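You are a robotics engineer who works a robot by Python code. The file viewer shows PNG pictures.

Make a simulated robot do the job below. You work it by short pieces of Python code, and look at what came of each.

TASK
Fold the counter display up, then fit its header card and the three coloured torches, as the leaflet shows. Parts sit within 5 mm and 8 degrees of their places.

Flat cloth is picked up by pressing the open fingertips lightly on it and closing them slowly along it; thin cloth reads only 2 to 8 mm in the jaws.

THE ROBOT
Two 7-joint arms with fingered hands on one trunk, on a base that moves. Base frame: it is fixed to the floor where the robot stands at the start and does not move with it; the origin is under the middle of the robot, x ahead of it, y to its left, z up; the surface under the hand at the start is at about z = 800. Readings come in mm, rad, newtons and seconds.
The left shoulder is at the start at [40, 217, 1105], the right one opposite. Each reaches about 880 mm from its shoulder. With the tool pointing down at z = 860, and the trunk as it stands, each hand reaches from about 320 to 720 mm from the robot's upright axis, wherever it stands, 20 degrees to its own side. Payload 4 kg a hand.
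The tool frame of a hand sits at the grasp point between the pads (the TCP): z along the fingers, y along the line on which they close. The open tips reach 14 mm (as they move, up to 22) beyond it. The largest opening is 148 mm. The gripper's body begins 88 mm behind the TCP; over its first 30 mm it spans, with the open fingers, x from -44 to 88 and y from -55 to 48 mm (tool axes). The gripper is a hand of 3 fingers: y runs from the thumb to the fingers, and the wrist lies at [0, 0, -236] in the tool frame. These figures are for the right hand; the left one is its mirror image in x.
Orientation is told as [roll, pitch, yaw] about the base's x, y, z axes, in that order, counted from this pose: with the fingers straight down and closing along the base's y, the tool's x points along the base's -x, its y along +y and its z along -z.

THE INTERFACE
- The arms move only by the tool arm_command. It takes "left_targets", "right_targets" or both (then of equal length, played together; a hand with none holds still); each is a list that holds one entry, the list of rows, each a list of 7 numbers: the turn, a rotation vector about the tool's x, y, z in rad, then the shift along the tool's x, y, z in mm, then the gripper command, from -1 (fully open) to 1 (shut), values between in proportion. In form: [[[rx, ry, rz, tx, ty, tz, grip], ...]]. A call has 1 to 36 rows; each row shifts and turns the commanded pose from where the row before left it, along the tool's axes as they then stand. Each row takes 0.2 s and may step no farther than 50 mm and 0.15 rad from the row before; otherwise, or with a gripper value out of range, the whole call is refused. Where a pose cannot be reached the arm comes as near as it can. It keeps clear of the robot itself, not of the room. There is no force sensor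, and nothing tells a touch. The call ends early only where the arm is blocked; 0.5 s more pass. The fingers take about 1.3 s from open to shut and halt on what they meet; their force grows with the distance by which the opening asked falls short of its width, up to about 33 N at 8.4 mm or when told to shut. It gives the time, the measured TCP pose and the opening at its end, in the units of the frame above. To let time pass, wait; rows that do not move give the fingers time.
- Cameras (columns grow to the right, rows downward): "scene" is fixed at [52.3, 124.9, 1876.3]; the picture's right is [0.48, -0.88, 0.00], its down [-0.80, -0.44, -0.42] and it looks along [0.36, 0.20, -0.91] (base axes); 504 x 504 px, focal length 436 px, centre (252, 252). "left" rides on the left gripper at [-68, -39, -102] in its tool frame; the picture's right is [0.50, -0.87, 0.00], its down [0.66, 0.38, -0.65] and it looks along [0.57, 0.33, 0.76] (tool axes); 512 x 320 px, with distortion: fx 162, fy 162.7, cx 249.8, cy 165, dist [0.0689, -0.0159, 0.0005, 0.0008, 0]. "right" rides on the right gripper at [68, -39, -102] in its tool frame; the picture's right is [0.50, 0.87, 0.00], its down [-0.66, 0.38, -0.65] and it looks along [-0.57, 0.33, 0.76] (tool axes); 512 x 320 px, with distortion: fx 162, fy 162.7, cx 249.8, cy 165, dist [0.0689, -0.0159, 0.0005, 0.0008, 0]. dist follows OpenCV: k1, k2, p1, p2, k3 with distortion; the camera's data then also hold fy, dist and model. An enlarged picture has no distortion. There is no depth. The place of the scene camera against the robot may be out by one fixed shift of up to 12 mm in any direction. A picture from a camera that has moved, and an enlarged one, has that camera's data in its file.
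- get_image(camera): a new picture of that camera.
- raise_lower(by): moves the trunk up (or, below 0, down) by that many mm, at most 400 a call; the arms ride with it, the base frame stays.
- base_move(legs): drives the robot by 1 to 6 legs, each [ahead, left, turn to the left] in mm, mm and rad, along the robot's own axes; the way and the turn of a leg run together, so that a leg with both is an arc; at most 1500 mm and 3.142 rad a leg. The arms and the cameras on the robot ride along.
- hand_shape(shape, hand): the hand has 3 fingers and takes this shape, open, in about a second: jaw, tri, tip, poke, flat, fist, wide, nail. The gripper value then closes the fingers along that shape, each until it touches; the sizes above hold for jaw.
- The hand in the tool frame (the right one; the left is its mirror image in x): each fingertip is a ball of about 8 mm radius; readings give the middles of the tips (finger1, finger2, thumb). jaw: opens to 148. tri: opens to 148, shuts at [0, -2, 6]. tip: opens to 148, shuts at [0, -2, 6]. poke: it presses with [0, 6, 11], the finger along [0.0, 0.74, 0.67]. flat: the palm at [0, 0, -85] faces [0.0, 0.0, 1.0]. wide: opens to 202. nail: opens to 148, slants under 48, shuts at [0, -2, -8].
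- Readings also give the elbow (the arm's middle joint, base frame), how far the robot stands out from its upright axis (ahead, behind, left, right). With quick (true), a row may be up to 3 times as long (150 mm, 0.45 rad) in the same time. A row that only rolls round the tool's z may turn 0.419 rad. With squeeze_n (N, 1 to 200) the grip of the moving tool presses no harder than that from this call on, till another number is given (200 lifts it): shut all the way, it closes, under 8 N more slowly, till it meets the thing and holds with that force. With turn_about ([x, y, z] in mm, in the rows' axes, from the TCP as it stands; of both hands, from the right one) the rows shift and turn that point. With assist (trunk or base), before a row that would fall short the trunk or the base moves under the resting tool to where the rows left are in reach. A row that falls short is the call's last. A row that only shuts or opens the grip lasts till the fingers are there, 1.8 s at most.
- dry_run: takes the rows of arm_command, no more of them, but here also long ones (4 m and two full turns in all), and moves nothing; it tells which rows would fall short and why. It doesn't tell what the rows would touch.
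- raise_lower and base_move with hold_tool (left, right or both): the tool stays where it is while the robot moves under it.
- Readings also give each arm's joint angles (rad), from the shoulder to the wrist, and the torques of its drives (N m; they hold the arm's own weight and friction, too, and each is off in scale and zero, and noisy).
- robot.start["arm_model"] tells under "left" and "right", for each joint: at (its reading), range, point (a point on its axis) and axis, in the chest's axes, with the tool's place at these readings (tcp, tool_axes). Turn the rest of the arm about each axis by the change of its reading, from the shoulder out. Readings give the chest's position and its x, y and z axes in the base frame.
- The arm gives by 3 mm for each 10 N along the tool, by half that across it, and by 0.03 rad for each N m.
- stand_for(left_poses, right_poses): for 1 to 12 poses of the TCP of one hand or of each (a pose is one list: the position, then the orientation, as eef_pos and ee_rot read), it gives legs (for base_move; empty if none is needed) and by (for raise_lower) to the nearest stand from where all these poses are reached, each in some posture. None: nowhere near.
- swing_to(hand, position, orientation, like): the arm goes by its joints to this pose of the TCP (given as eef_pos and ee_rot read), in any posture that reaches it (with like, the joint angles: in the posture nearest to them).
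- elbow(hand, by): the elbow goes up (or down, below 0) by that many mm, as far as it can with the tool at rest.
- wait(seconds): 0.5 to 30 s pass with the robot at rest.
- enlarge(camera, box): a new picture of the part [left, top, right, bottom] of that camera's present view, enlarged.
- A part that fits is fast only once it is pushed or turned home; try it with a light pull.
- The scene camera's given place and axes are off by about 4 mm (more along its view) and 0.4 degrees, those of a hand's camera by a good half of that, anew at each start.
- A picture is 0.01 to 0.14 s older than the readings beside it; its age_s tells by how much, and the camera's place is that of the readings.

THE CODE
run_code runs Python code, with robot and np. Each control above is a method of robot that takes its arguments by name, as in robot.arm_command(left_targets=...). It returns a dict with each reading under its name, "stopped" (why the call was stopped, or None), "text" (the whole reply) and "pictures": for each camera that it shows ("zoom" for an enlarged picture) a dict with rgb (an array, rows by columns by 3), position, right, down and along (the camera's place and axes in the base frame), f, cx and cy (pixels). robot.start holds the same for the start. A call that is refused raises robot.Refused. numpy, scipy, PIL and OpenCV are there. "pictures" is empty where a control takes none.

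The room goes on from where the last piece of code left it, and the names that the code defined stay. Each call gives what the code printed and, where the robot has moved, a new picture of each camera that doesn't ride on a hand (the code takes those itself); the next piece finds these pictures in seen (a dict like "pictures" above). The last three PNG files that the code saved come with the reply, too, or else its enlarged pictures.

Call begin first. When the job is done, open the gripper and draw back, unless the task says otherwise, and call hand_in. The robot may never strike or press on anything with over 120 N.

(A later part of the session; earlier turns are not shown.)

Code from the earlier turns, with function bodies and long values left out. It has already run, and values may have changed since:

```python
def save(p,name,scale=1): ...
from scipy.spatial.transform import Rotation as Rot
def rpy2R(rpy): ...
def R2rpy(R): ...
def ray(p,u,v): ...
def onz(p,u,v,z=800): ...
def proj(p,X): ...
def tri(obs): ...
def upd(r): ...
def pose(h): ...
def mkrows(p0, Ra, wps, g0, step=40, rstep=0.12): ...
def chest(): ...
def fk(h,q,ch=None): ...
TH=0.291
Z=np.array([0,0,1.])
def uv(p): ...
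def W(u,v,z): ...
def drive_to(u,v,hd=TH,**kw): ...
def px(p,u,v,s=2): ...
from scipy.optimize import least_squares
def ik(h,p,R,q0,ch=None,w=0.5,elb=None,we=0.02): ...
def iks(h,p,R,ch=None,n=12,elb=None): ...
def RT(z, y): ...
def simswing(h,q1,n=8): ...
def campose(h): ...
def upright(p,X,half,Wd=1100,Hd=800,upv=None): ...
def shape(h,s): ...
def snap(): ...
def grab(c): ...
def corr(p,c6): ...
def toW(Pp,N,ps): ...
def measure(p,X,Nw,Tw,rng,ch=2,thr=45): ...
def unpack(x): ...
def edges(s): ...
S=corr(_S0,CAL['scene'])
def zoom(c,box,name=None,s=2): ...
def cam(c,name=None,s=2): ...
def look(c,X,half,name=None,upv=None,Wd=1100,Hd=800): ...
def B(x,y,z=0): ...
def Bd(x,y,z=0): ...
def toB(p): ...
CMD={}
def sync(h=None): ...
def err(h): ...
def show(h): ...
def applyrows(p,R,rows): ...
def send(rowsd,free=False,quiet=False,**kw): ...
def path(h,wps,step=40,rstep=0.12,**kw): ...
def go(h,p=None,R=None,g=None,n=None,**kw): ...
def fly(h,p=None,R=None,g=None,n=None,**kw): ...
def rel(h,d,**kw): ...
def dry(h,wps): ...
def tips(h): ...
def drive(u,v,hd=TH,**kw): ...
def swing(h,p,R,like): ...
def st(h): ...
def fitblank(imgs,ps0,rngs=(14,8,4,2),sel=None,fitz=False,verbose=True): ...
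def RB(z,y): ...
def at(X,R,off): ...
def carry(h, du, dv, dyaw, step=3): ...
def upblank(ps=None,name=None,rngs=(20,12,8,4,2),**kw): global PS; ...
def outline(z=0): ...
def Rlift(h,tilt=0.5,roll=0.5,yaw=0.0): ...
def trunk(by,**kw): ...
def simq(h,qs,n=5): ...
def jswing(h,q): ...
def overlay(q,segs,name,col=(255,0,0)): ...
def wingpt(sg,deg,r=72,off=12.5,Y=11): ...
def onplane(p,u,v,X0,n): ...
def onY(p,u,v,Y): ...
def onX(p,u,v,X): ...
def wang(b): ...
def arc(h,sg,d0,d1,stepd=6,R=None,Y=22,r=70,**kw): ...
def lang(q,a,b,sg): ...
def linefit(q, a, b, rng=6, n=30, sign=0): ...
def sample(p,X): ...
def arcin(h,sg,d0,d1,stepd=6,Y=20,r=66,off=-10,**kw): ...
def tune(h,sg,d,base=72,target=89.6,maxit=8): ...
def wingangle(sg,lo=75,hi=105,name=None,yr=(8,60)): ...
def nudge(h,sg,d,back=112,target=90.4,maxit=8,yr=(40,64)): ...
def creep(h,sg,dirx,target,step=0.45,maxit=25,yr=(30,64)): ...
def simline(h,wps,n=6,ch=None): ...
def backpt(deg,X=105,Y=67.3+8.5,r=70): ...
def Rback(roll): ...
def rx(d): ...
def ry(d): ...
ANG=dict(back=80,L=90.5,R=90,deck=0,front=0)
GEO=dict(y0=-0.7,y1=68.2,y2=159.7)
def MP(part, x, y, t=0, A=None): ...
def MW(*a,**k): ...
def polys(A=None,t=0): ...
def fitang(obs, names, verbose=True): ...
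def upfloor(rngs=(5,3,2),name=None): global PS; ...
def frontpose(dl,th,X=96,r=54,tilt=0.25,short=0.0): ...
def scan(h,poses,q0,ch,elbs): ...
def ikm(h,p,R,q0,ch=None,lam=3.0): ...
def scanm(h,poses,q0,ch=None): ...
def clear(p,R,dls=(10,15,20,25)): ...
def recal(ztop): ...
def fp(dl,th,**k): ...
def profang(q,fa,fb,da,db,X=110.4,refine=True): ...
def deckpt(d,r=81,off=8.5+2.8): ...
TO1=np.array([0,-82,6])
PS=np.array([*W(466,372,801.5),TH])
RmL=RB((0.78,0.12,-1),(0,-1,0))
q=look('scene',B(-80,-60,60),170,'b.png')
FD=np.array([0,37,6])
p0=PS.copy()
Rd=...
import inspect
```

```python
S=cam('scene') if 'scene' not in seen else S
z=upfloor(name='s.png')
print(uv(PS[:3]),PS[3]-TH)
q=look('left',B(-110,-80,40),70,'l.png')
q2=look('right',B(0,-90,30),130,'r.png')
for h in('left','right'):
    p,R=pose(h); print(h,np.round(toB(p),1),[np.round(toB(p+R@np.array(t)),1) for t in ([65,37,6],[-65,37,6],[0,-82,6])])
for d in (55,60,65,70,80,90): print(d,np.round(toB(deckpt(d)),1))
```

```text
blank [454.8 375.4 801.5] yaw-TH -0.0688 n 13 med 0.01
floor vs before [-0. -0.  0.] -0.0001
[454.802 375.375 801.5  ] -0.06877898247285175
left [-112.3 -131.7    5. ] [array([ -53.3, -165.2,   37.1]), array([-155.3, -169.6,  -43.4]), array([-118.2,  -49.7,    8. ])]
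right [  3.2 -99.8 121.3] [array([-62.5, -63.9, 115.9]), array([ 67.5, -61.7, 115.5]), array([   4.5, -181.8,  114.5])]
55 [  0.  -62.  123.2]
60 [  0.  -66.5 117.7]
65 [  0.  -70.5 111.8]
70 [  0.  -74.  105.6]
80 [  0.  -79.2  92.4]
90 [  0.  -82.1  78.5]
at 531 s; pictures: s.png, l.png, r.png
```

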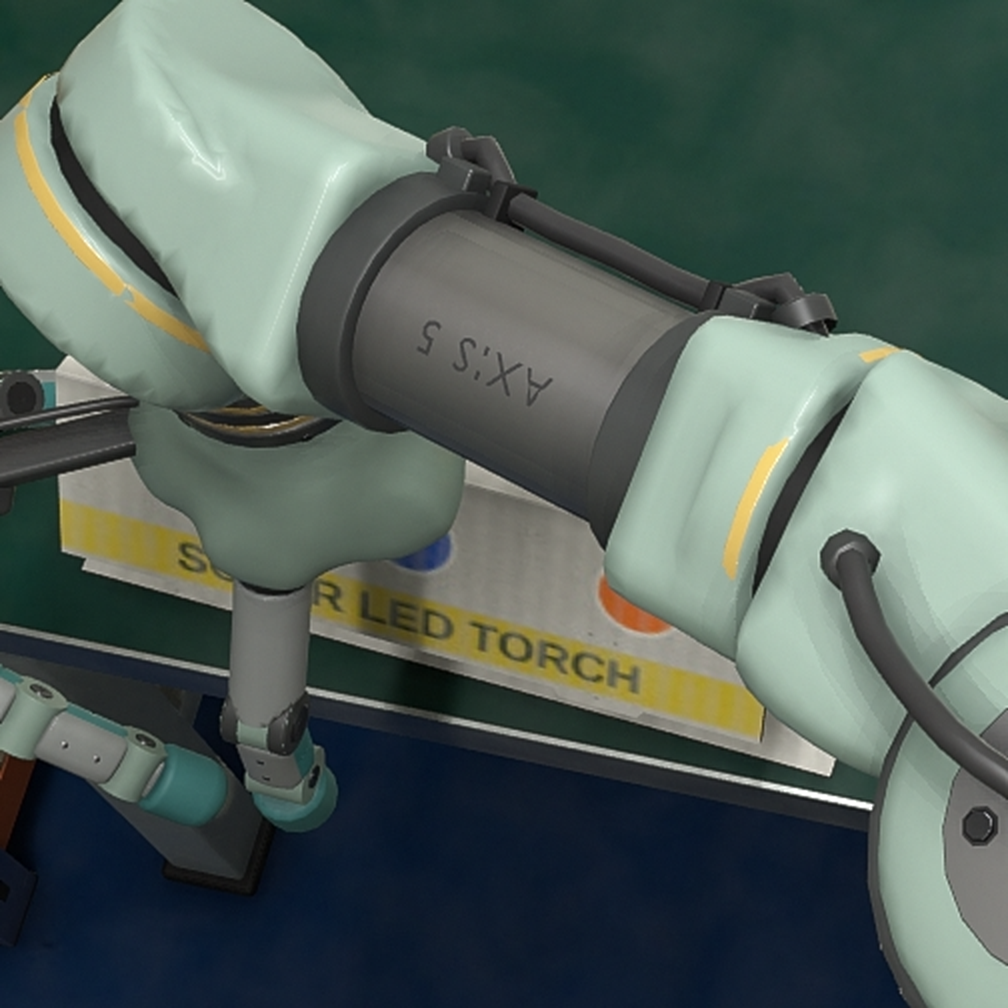

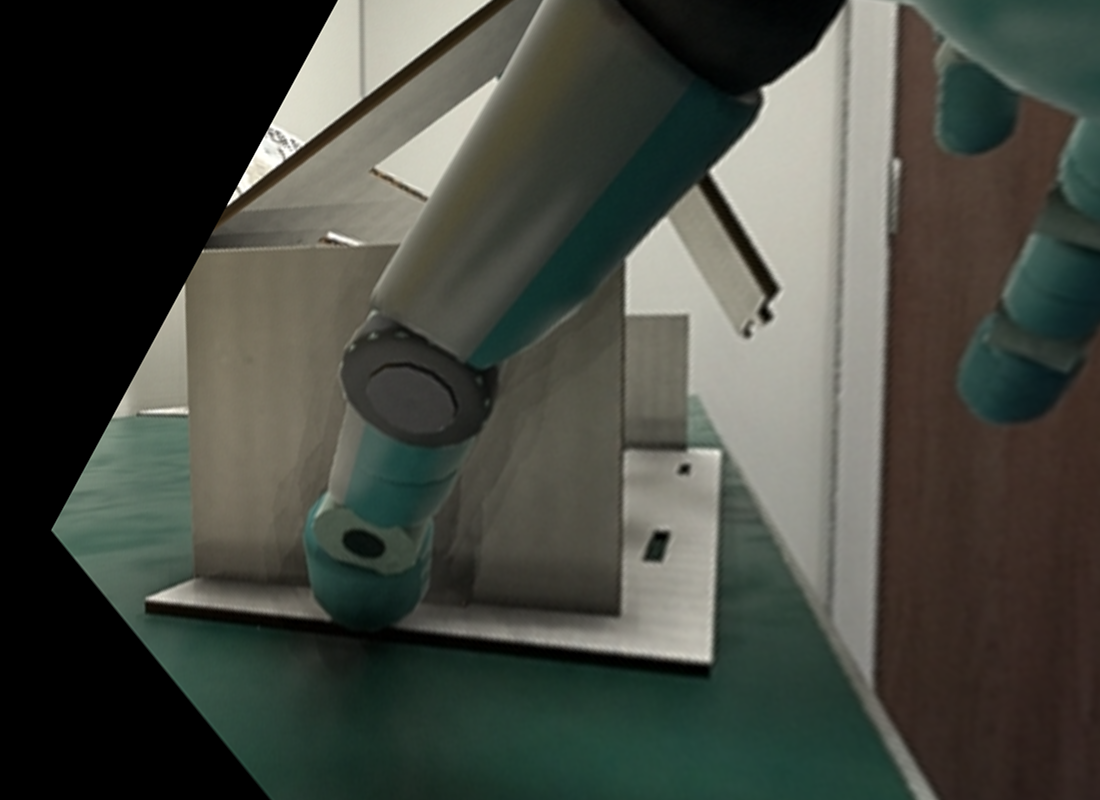

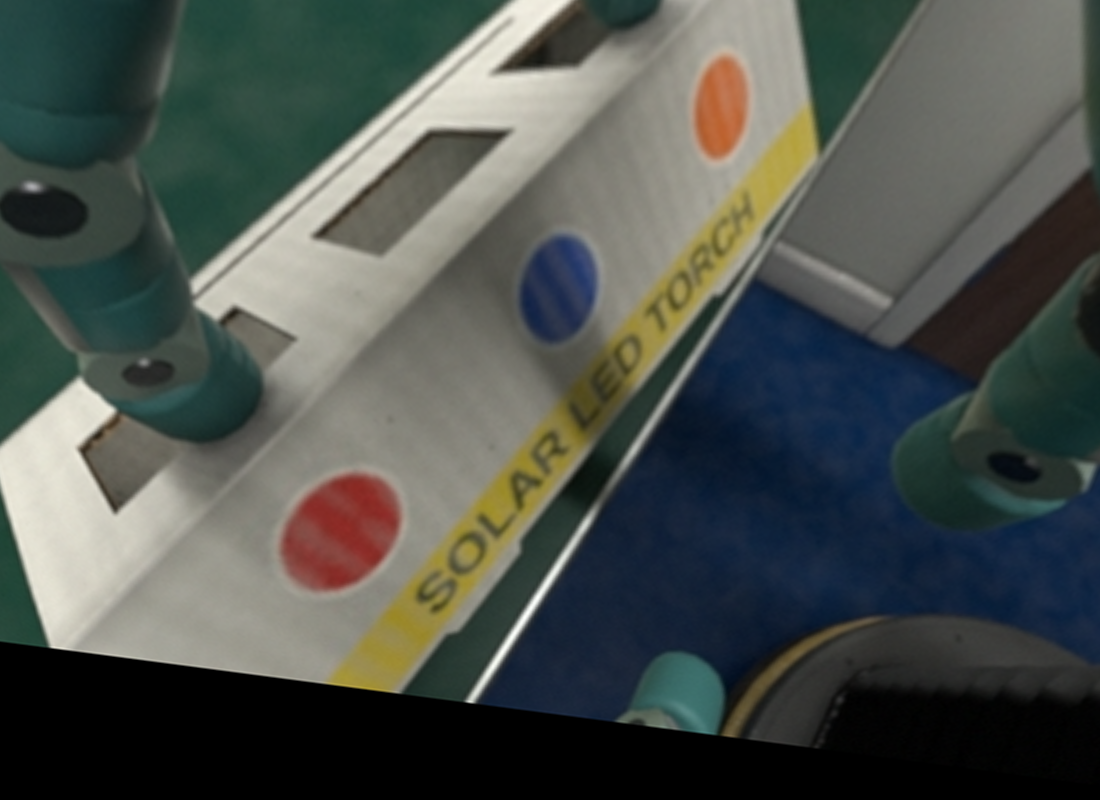

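```python
overlay(q,polys(dict(deck=60),-2.8),'l.png')
overlay(q2,polys(dict(deck=60),-2.8),'r.png')
```

```text
at 531 s; pictures: l.png, r.png
```

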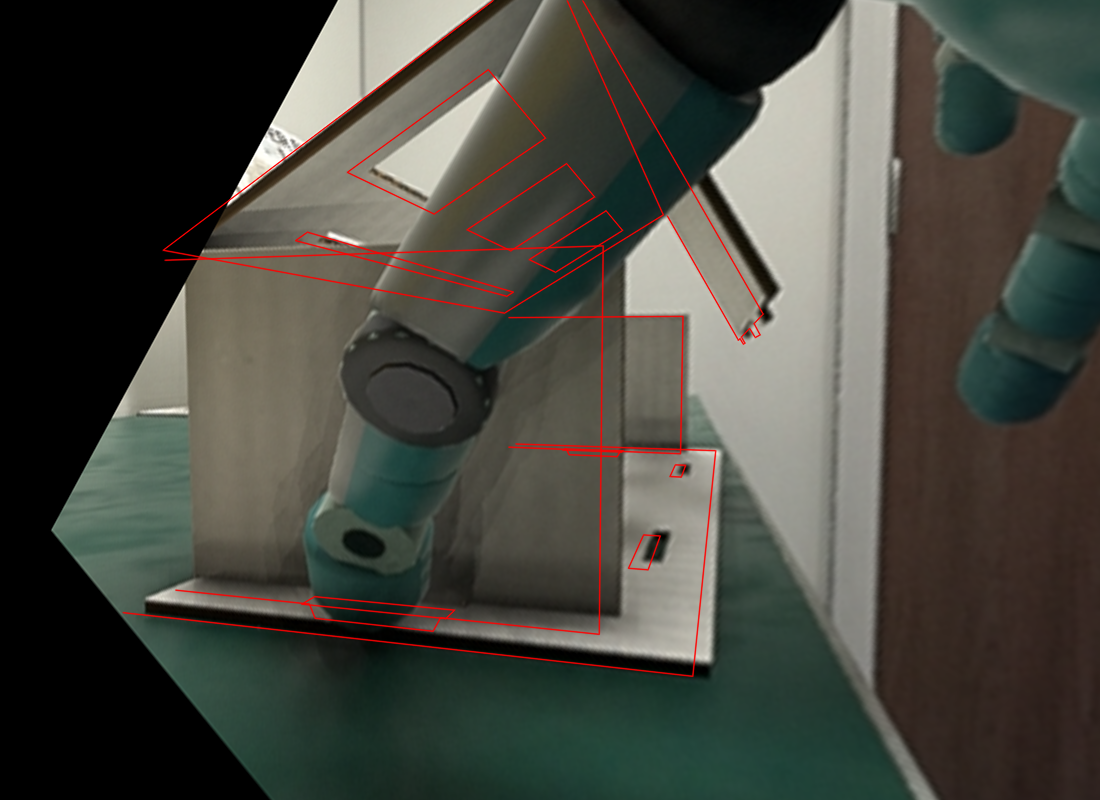

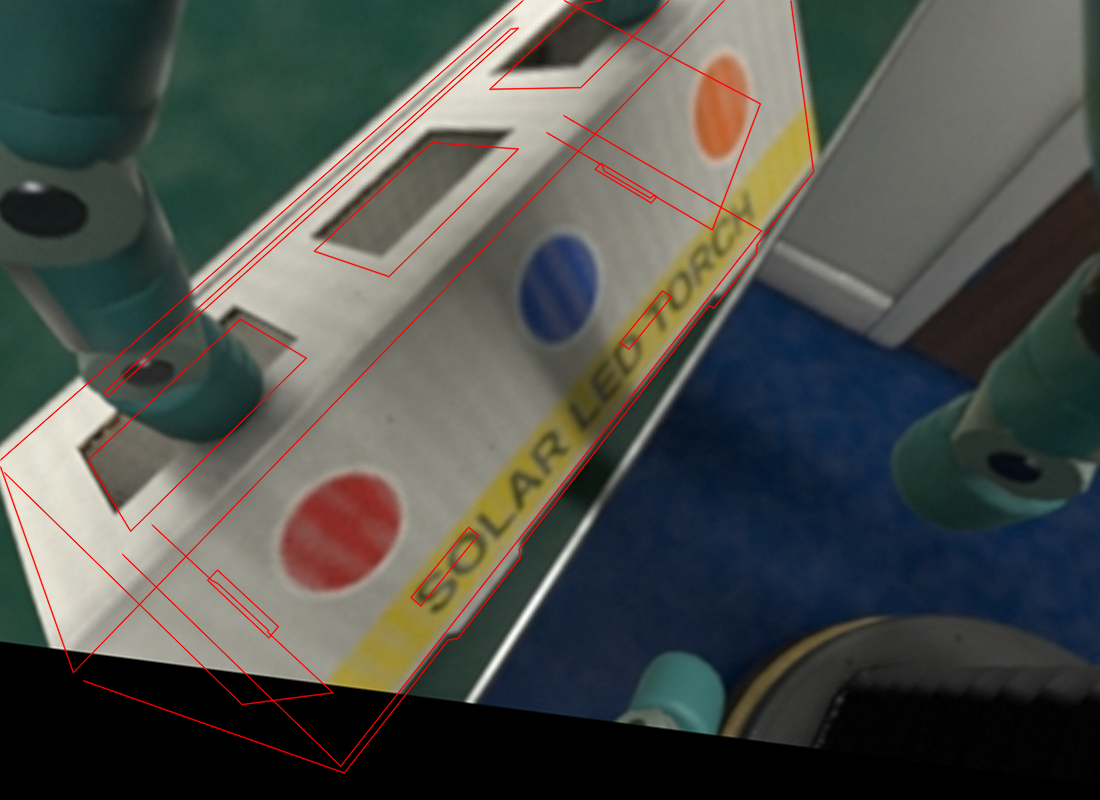

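```python
def fitps(obs,fitz=True,fitA=(),setit=True):
    # obs: (q,(part,x,y,t),(u,v))
    global PS
    ps0=PS.copy()
    def f(d):
        global PS
        PS=ps0+d[:4]*[1,1,1 if fitz else 0,0.005]
        A=dict(zip(fitA,d[4:]))
        return np.concatenate([proj(q,MW(*m,A))[0]-uvp for q,m,uvp in obs]+[d[:4]*0.02])
    s=least_squares(f,np.r_[np.zeros(4),[ANG[a] for a in fitA]])
    f(s.x); ps=PS.copy(); PS=ps0
    print('shift',np.round(toB(ps[:3]),1),'dyaw',round(ps[3]-ps0[3],4),dict(zip(fitA,np.round(s.x[4:],2))),np.round(s.fun[:-4],1))
    if setit: PS=ps; ANG.update(zip(fitA,map(float,s.x[4:])))
    return ps
ANG['deck']=59
obs=[(q,('floor',-124.6,-1.7,0),(146,600)),(q,('floor',-124.6,-105.7,0),(712,662)),(q,('floor',124.6,-105.7,0),(721,450)),(q,('floor',-60,-91.5,0),(657,546)),(q,('floor',60,-91.5,0),(684,468)),(q,('R',199,67.2,0),(689,315)),(q,('front',-110.4,227.7,-2.8),(779,289)),
(q2,('deck',-22.6,140.3,-2.8),(382,254)),(q2,('deck',22.6,140.3,-2.8),(515,129)),(q2,('deck',-22.6,103.9,-2.8),(313,236)),(q2,('deck',22.6,103.9,-2.8),(428,130)),(q2,('deck',-92.8,140.3,-2.8),(115,513)),(q2,('deck',-92.8,103.9,-2.8),(79,449))]
fitps(obs[:7],fitA=('deck',),setit=False)
fitps(obs[7:],fitA=('deck',),fitz=False,setit=False)
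fitps(obs,fitA=('deck','front'),setit=False)
```

```text
shift [ 3.1 -2.6  0.9] dyaw -0.0009 {'deck': np.float64(58.42)} [ 0.9  2.5 -2.   0.7 -0.  -2.3 -0.  -2.2  0.7 -1.  -0.6 -1.2  1.3  0.1]
shift [1.6 0.3 0. ] dyaw -0.0014 {'deck': np.float64(56.53)} [-1.8  1.5 -2.5 -1.  -1.6  3.5  2.1  1.3 -0.1 -1.7  3.9 -1.2]
shift [ 1.1 -1.3  1.5] dyaw 0.009 {'deck': np.float64(57.07), 'front': np.float64(91.66)} [ -8.1   3.4  -2.6  -0.   -5.3  -3.3  -3.4  -3.3  -4.1  -2.   -5.8  -2.3
  -8.6 -13.7   5.4   3.6   3.6  -1.1   2.2   5.    5.4   0.9   8.1   6.
   7.8   4.7]
at 531 s; pictures: none, as the robot has not moved
```

```python
PS=PS+np.r_[Bd(2.5,-1.6,0),0]
Rd2=RB((0,0,-1),(0,1,0))
print(np.round(Rot.from_matrix(Rd2@Rd.T).as_rotvec(),3))
wps=[]
ds=[63,66,69,72,75]
R0=CMD['right'][1]
for i,d in enumerate(ds):
    k=min(1,(i+1)/4); R=Rot.from_rotvec(k*Rot.from_matrix(Rd2@R0.T).as_rotvec()).as_matrix()@R0
    wps.append((at(deckpt(d,78+0.5*i),R,FD),R,None,2))
print([np.round(toB(w[0]),1) for w in wps], np.round(toB(CMD['right'][0]),1))
path('right',wps)
st('right');st('left')
q=look('left',B(-110,-80,40),70,'l.png')
q2=look('right',B(0,-90,30),130,'r.png')
overlay(q,polys(dict(deck=73),-2.8),'l.png');overlay(q2,polys(dict(deck=73),-2.8),'r.png')
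```

```text
[ 0.     0.    -0.026]
[array([   0.7, -103.3,  118.9]), array([   0.5, -106. ,  115.6]), array([   0.2, -108.5,  112.2]), array([  -0. , -110.8,  108.6]), array([  -0. , -112.9,  104.9])] [  0.9 -99.3 120.8]
right uvz [341.2 381.9 906.5] B [  -1.2 -112.2  105. ] err [0.8 1.1 0.1] [ 0.007 -0.008 -1.325] open 132.9 q [ 1.79  0.16 -1.92  1.53 -1.79  1.52 -2.21] elb [ 232.  130. 1221.]
right err [0.832 1.105 0.122] [ 0.007 -0.008 -1.325] tipz [100.1, 98.6, 99.0] [[65.5, 37.1, 5.6], [-64.8, 36.8, 5.8], [1.1, -75.4, 5.9]] [15.73, 1.3, 5.97, -0.41, 0.51, 0.34, 0.0]
left err [ 0.033 -1.052  2.028] [ 0.124 -0.832 -1.043] tipz [-29.6, -20.8, 51.1] [[-71.4, 40.8, 6.0], [70.1, 40.7, 5.9], [0.2, -82.3, 6.6]] [9.99, 5.6, 1.23, 2.79, -0.69, -0.46, 0.39]
at 534 s; pictures: scene, l.png, r.png
```

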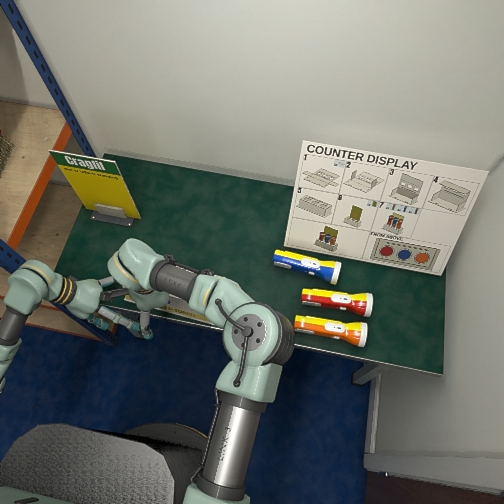

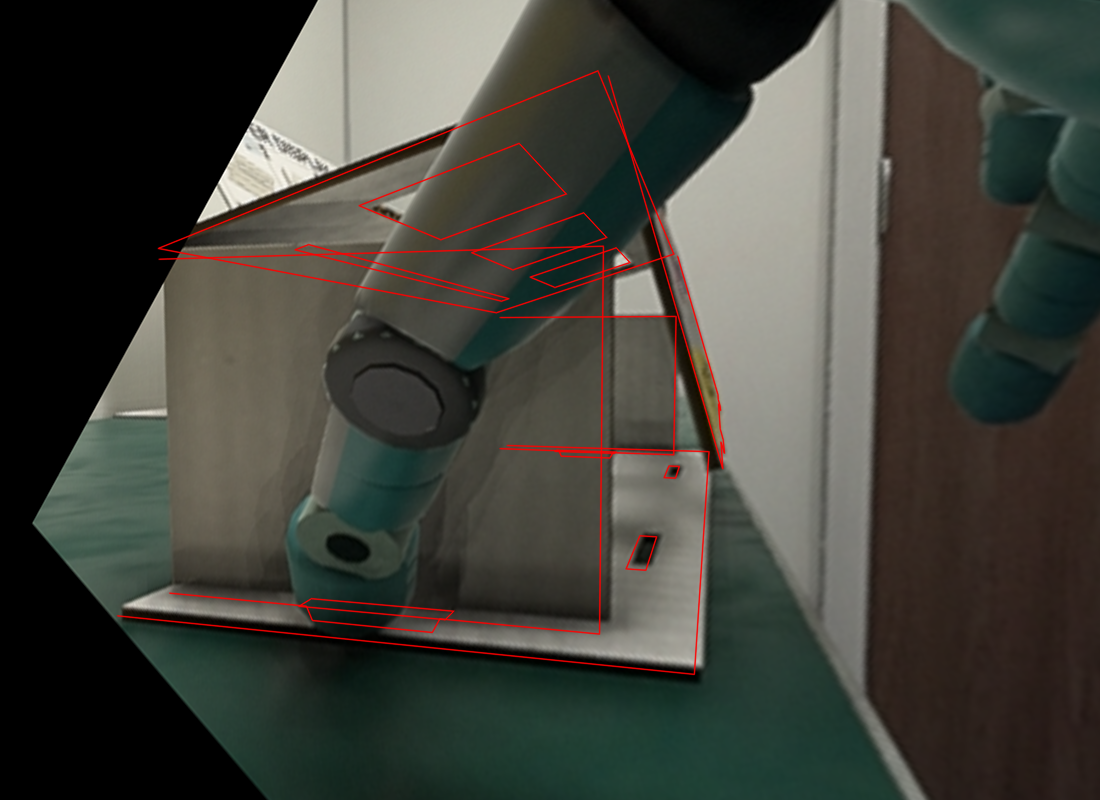

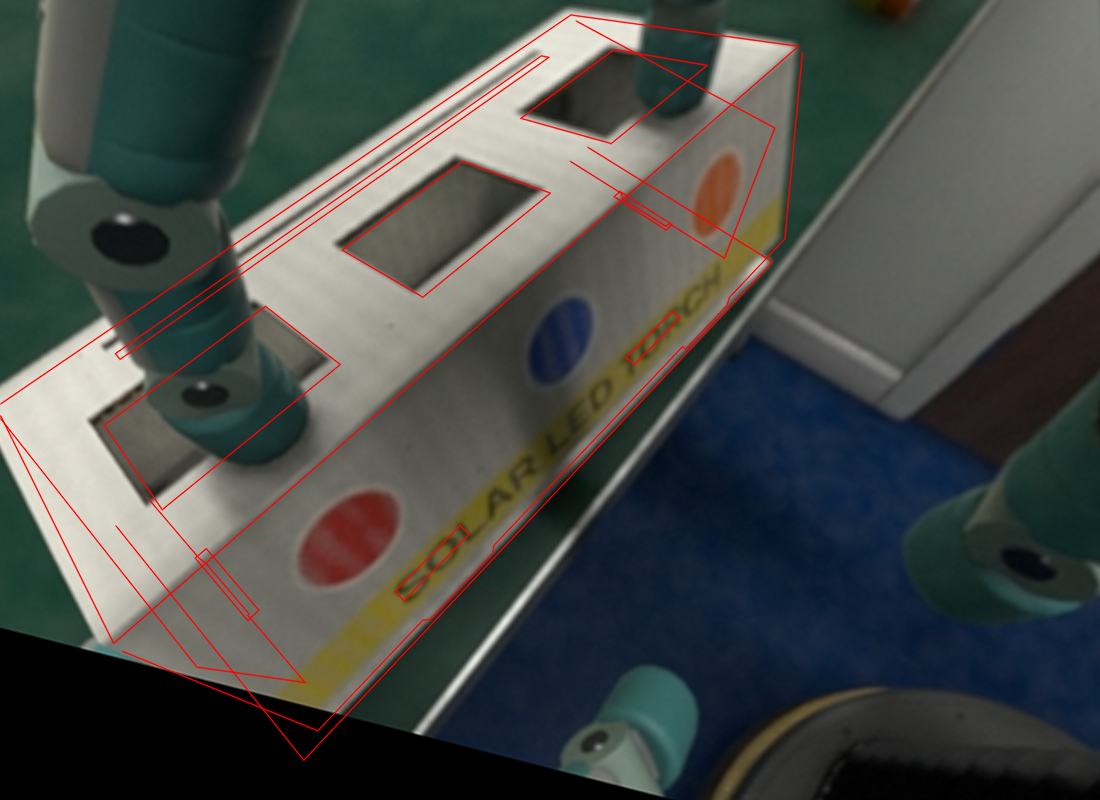

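```python
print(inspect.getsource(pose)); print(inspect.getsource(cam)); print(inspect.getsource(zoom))
R0=np.diag([-1.,1,-1])
st('right');st('left')
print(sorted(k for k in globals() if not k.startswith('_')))
```

```text
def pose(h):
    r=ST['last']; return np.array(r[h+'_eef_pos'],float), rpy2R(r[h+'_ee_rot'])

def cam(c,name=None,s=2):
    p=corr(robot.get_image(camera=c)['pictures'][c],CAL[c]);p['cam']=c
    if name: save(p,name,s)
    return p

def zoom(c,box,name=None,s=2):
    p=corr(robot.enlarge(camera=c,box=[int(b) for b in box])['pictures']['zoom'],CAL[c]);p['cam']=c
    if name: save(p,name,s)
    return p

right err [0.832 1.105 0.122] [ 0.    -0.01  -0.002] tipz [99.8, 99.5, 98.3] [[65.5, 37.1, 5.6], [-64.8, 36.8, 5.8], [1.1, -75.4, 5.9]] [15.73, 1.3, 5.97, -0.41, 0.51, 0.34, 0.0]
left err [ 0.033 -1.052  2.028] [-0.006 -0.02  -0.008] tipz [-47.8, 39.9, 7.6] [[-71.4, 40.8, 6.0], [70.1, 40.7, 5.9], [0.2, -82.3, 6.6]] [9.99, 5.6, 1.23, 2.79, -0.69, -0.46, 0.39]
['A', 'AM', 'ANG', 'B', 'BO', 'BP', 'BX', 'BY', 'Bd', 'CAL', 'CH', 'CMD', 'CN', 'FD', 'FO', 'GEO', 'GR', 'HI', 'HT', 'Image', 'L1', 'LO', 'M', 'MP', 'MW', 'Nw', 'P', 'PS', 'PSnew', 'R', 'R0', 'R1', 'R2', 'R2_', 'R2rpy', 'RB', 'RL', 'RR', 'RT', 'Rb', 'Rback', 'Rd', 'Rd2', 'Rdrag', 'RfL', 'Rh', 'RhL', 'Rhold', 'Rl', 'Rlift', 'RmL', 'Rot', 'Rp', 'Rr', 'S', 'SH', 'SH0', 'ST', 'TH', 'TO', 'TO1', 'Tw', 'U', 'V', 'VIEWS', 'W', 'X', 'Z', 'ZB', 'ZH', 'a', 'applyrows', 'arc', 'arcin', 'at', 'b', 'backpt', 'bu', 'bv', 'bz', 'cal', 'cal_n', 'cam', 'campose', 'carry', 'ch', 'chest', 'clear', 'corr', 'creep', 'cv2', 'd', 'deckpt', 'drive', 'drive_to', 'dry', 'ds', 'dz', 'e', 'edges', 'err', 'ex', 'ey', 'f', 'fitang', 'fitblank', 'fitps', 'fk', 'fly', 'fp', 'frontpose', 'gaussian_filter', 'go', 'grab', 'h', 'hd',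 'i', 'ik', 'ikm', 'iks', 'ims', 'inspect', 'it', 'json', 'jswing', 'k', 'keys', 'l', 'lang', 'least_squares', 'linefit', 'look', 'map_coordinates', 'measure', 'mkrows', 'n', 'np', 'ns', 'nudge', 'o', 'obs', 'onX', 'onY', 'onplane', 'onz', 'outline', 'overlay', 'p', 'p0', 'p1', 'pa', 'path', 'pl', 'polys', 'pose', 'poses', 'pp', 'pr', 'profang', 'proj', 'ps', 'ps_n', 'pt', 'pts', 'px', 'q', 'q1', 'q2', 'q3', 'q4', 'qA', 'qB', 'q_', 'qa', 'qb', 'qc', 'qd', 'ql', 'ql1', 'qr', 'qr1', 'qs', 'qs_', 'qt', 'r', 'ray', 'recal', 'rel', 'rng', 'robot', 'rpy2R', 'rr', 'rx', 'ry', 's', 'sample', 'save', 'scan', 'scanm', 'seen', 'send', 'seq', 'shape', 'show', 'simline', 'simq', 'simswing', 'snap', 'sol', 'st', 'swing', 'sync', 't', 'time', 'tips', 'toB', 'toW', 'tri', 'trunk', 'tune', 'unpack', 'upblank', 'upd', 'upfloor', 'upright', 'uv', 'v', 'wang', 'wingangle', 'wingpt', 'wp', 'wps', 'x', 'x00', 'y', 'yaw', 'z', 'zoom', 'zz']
at 534 s; pictures: none, as the robot has not moved
```

```python
Rd=Rd2
path('right',[(at(deckpt(d,80.5),Rd,FD),Rd,None,2) for d in (78,81,84,86)])
st('right');st('left')
q=look('left',B(-110,-92,15),30,'l.png')
q2=look('right',B(0,-90,10),90,'r.png')
```

```text
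right uvz [336.2 380.9 893. ] B [   0.1 -117.1   91.5] err [ 0.7 -0.1  1.4] [ 0.    -0.01  -0.003] open 132.9 q [ 1.76  0.16 -1.92  1.55 -1.81  1.49 -2.18] elb [ 233.  128. 1210.]
right err [ 0.674 -0.136  1.427] [ 0.    -0.01  -0.003] tipz [86.2, 85.3, 85.4] [[63.2, 36.9, 5.7], [-64.0, 36.6, 6.5], [0.6, -74.0, 5.4]] [15.76, 0.22, 6.53, -0.92, 0.18, 0.0, -0.03]
left err [ 0.033 -1.052  2.128] [-0.006 -0.018 -0.007] tipz [-47.7, 40.1, 8.4] [[-71.4, 40.8, 6.0], [70.1, 40.7, 5.9], [0.4, -83.4, 5.8]] [10.03, 5.86, 1.23, 2.8, -0.63, -0.41, 0.35]
at 535 s; pictures: scene, l.png, r.png
```

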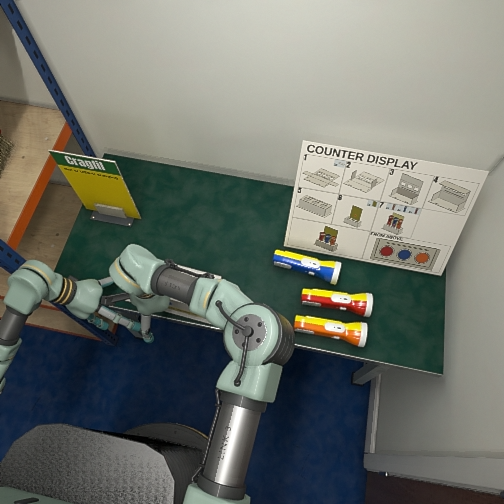

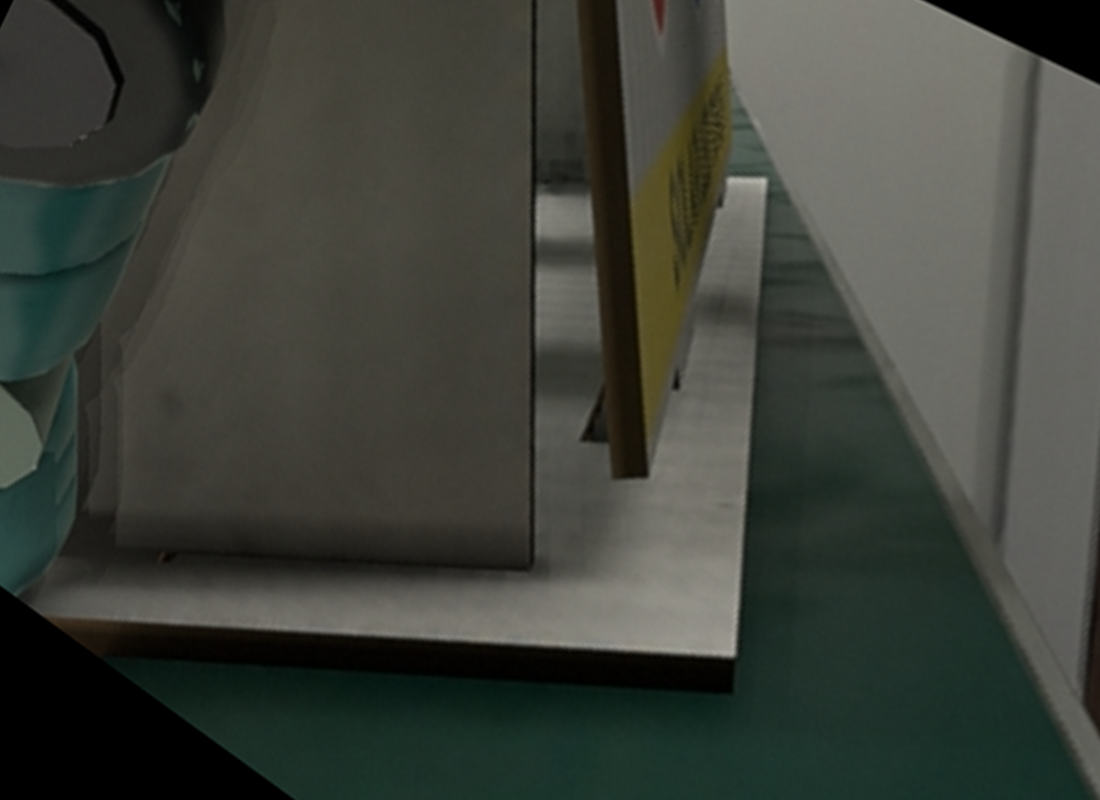

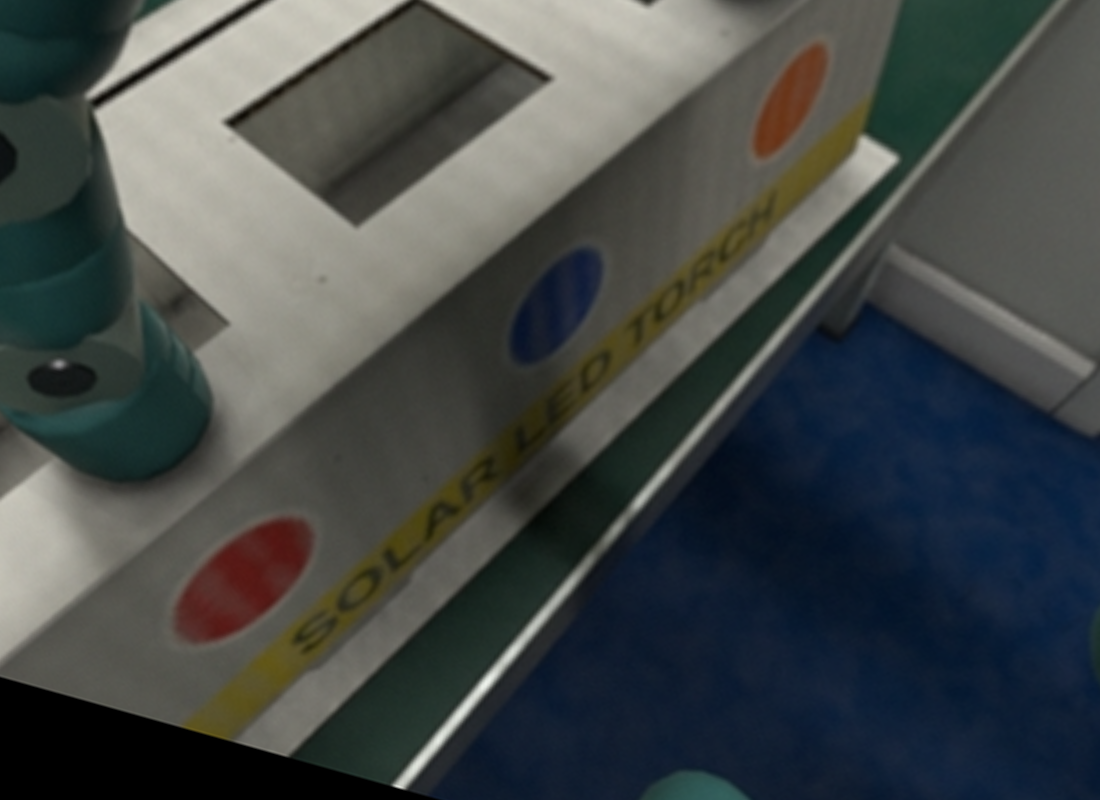

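```python
rel('right',Bd(0,-0.4,-3.5))
st('right')
q=look('left',B(-80,-92,5),22,'l.png')
q2=look('right',B(0,-90,10),90,'r.png')
```

```text
right uvz [335.5 382.4 888.8] B [  -1.3 -117.9   87.3] err [0.4 1.3 0.7] [ 0.    -0.01  -0.003] open 132.8 q [ 1.76  0.16 -1.93  1.55 -1.82  1.49 -2.17] elb [ 234.  131. 1209.]
right err [0.364 1.302 0.727] [ 0.    -0.01  -0.003] tipz [82.0, 81.8, 81.2] [[63.2, 36.9, 5.7], [-65.2, 36.9, 5.8], [0.6, -74.0, 5.4]] [16.12, 1.39, 6.41, -0.77, 0.1, -0.07, -0.1]
at 536 s; pictures: scene, l.png, r.png
```

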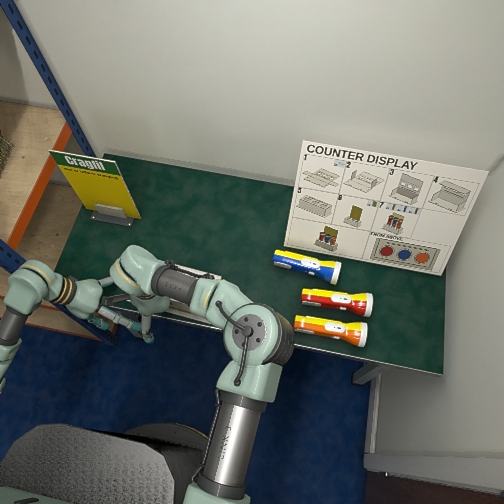

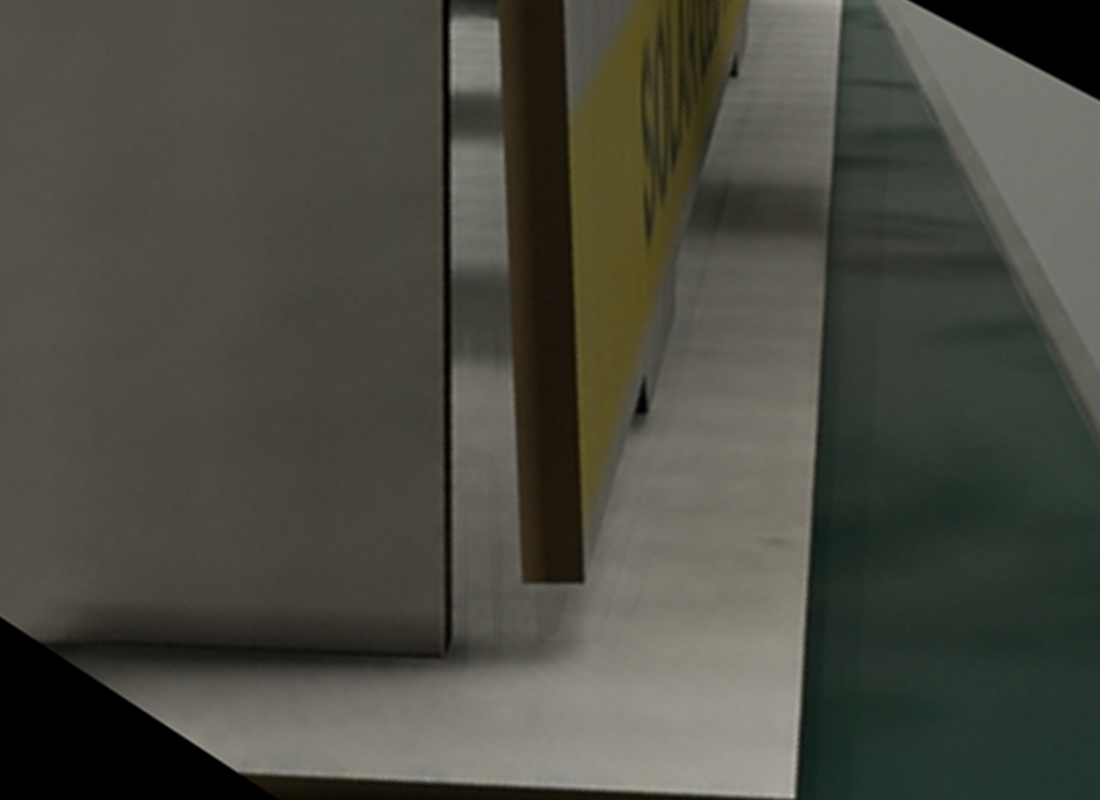

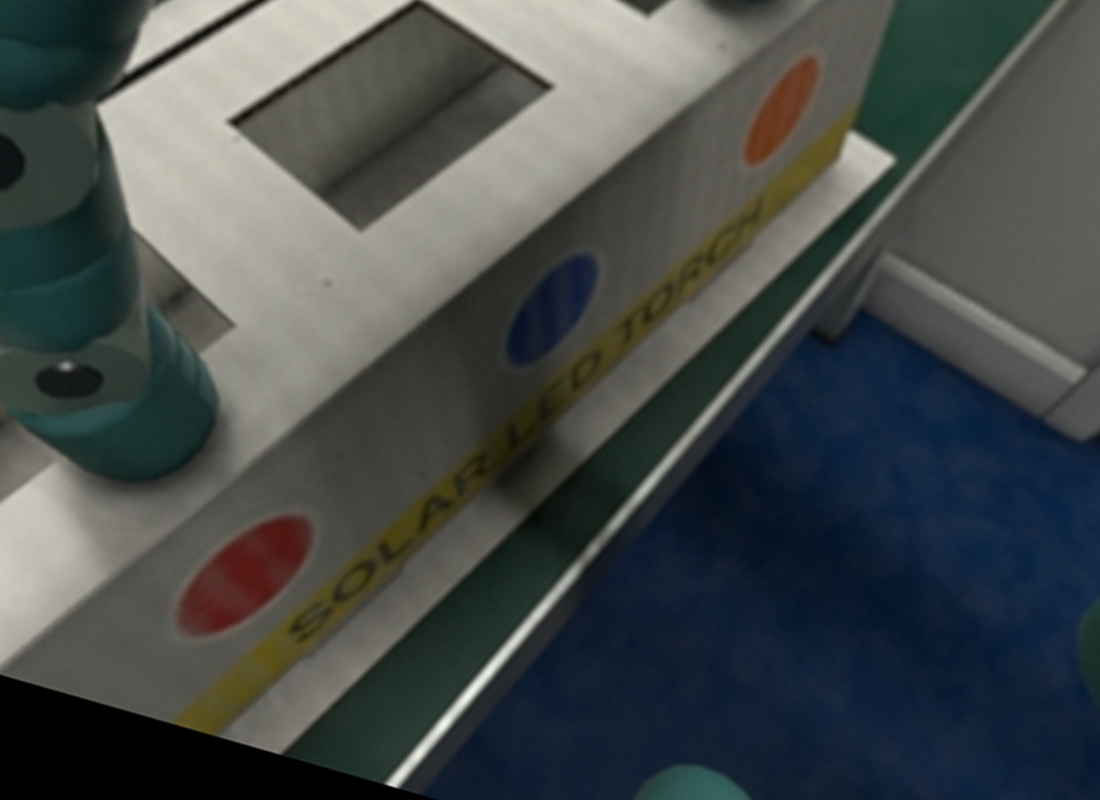

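```python
rel('right',Bd(0,0,-3.0))
st('right')
q=look('left',B(-80,-92,5),22,'l.png')
q2=look('right',B(0,-90,10),90,'r.png')
```

```text
right uvz [335.4 381.4 888.1] B [  -0.3 -117.9   86.6] err [0.3 0.3 3. ] [-0.001 -0.016 -0.006] open 132.8 q [ 1.76  0.16 -1.93  1.55 -1.82  1.48 -2.17] elb [ 239.  130. 1208.]
right err [0.268 0.286 3.028] [-0.001 -0.016 -0.006] tipz [81.6, 81.8, 80.0] [[64.7, 37.1, 5.6], [-65.1, 38.3, 5.4], [0.6, -74.0, 5.4]] [14.37, 0.0, 5.15, -0.9, 0.1, -0.09, -0.05]
at 537 s; pictures: scene, l.png, r.png
```

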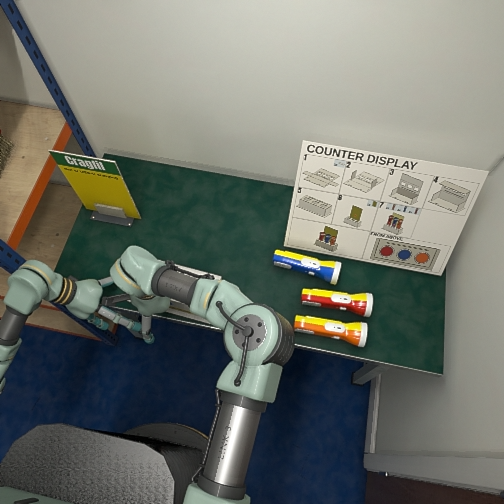

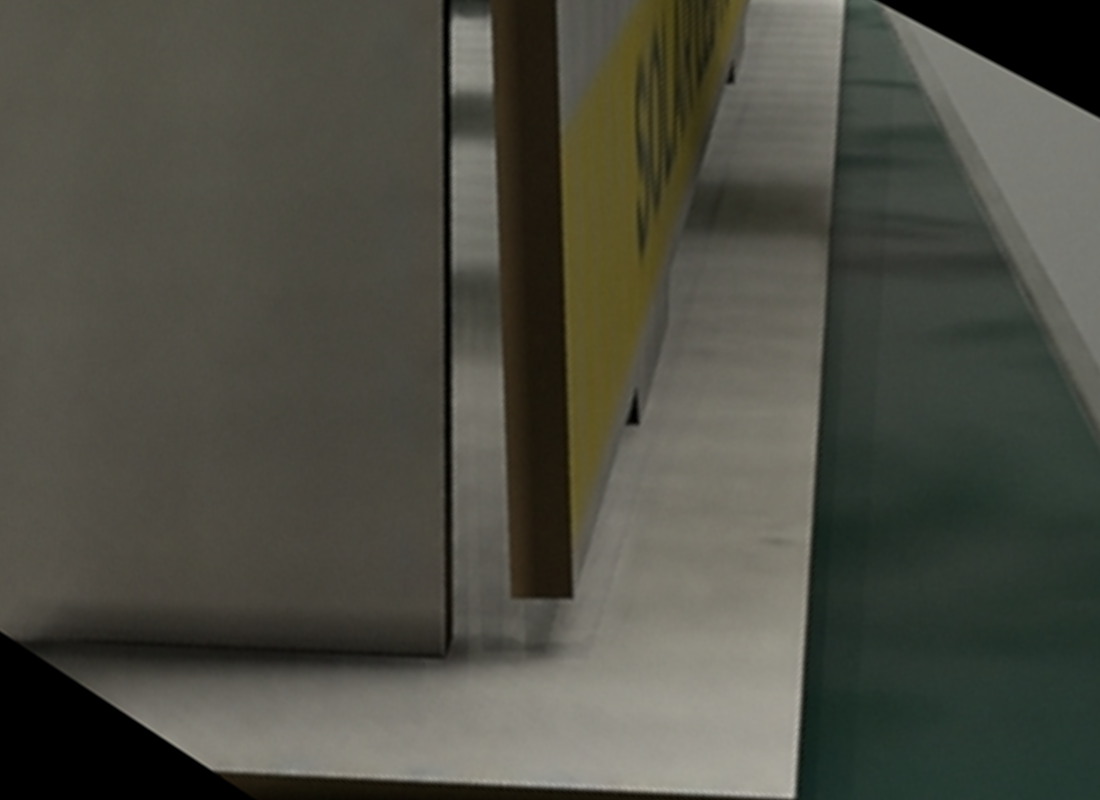

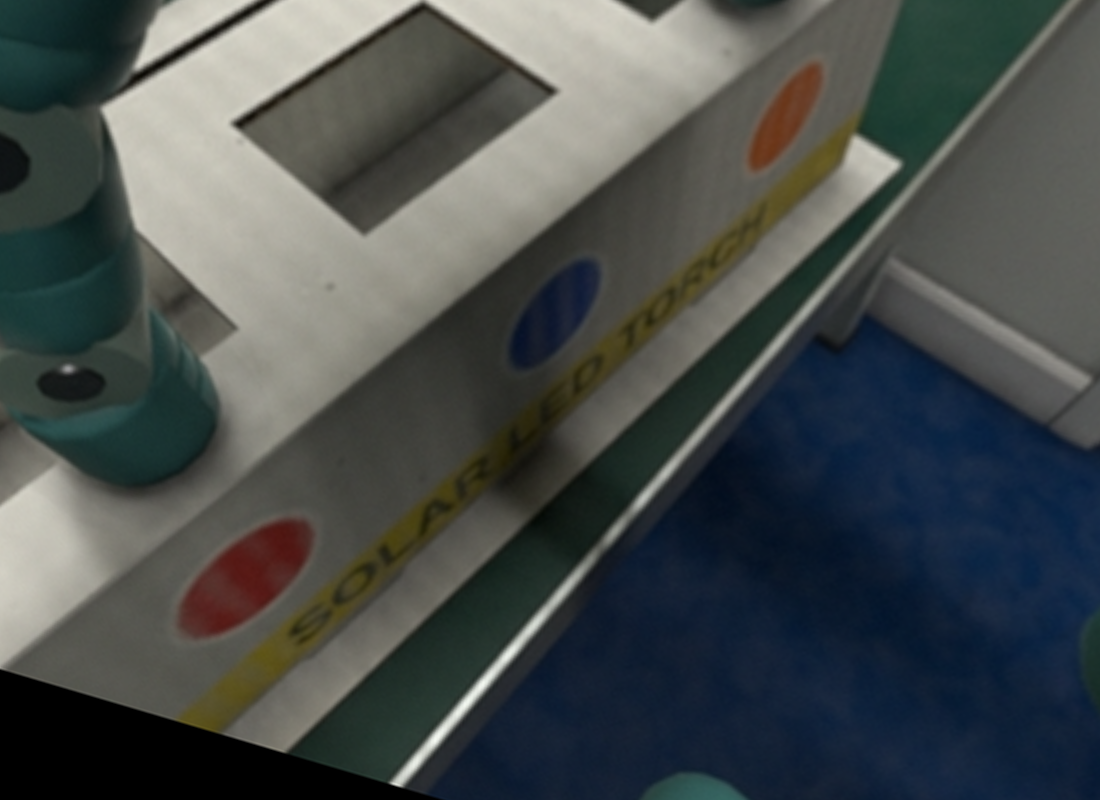

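```python
rel('right',Bd(0,0,-2.5))
upd(robot.wait(seconds=1.0))
st('right')
q=look('left',B(-72,-92,2),12,'l.png')
q2=look('left',B(50,-92,2),22,'r.png')
```

```text
right uvz [335.5 381.8 887.6] B [  -0.7 -117.8   86.1] err [0.4 0.7 5. ] [ 0.003 -0.021 -0.005] open 132.3 q [ 1.76  0.16 -1.93  1.56 -1.82  1.48 -2.16] elb [ 239.  130. 1208.]
right err [ 0.278 -0.03   4.628] [ 0.001 -0.023 -0.003] tipz [81.3, 80.7, 78.6] [[65.9, 36.9, 5.4], [-65.3, 37.4, 5.7], [0.6, -74.0, 5.4]] [13.32, -0.03, 4.12, -1.21, 0.16, -0.08, -0.06]
at 538 s; pictures: scene, l.png, r.png
```

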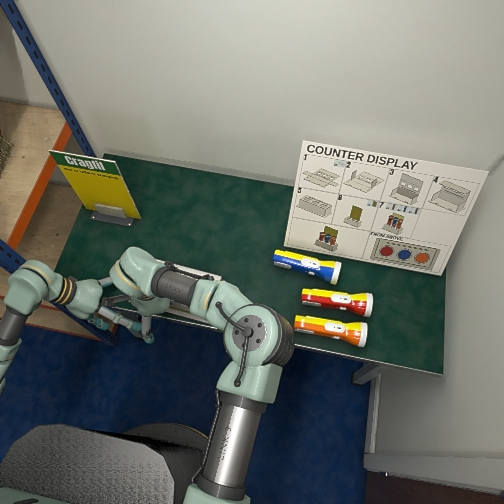

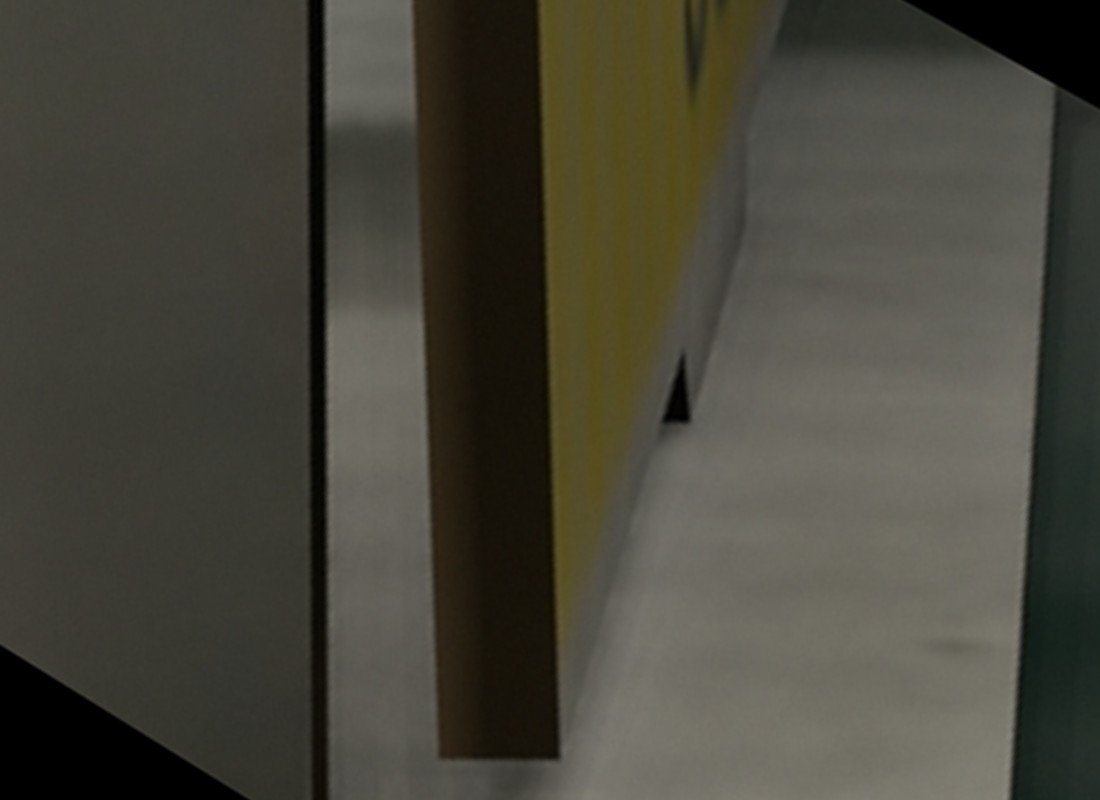

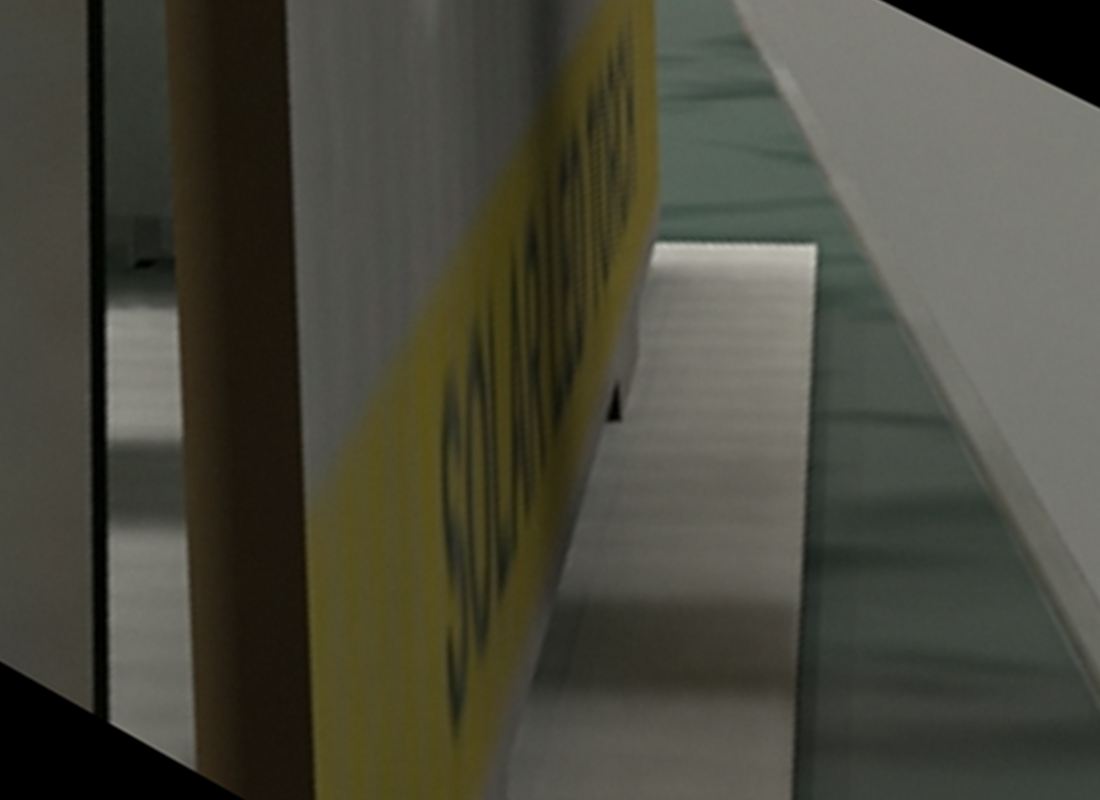

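```python
rel('right',Bd(0,0,3.0))
RnL=RB((0.78,0.25,-1),(0,-1,0))
t0=toB(pose('left')[0]+pose('left')[1]@np.array(TO1));print(t0)
wp=[(at(B(t0[0]-4,t0[1],18),RmL,TO1),RmL,None,2),(at(B(-128,-90,20),RmL,TO1),RmL,None,3),(at(B(-125,-118,20),RnL,TO1),RnL,None,3),(at(B(-75,-116,17),RnL,TO1),RnL,None,4)]
print(dry('left',wp))
path('left',wp[:1]);sync('left')
path('left',wp[1:],free=True)
st('left');st('right')
q=look('left',B(-60,-92,30),90,'l.png')
q2=look('right',B(-50,-110,10),120,'r.png')
```

```text
right uvz [334.9 381.  887.7] B [   0.1 -118.4   86.2] err [-0.3 -0.1  2.1] [-0.003 -0.018 -0.005] open 134.5 q [ 1.76  0.16 -1.93  1.56 -1.82  1.48 -2.17] elb [ 233.  130. 1204.]
[-120.736  -48.182    7.901]
every row is in reach
left uvz [330.9 500.1 818.7] B [-118.4 -130.6   17.2] err [-0.4  0.1  0.6] [-0.002 -0.001 -0.004] open 147.8 q [ 0.55  0.43 -0.33  1.78  1.88 -2.08 -1.77] elb [ 72. 737. 880.]
left uvz [259.8 455.8 810.9] B [ -69.4 -198.5    9.4] err [-0.8  0.5  0.3] [0.005 0.001 0.006] open 147.8 q [ 0.37  0.4  -0.36  2.11  1.72 -2.05 -1.63] elb [ 22. 728. 842.]
left err [-0.491  0.329  0.158] [0.003 0.001 0.004] tipz [-45.1, 41.4, 16.8] [[-71.4, 40.8, 6.0], [70.1, 40.7, 5.9], [0.0, -82.3, 6.5]] [10.69, 2.94, 1.86, 5.14, 0.15, 0.48, -0.02]
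right err [0.048 0.248 2.228] [-0.003 -0.015 -0.004] tipz [80.9, 81.1, 78.8] [[65.2, 36.8, 5.8], [-63.5, 36.8, 5.9], [-0.5, -74.6, 6.4]] [14.4, 0.84, 5.84, -0.57, 0.36, -0.11, -0.03]
at 543 s; pictures: scene, l.png, r.png
```

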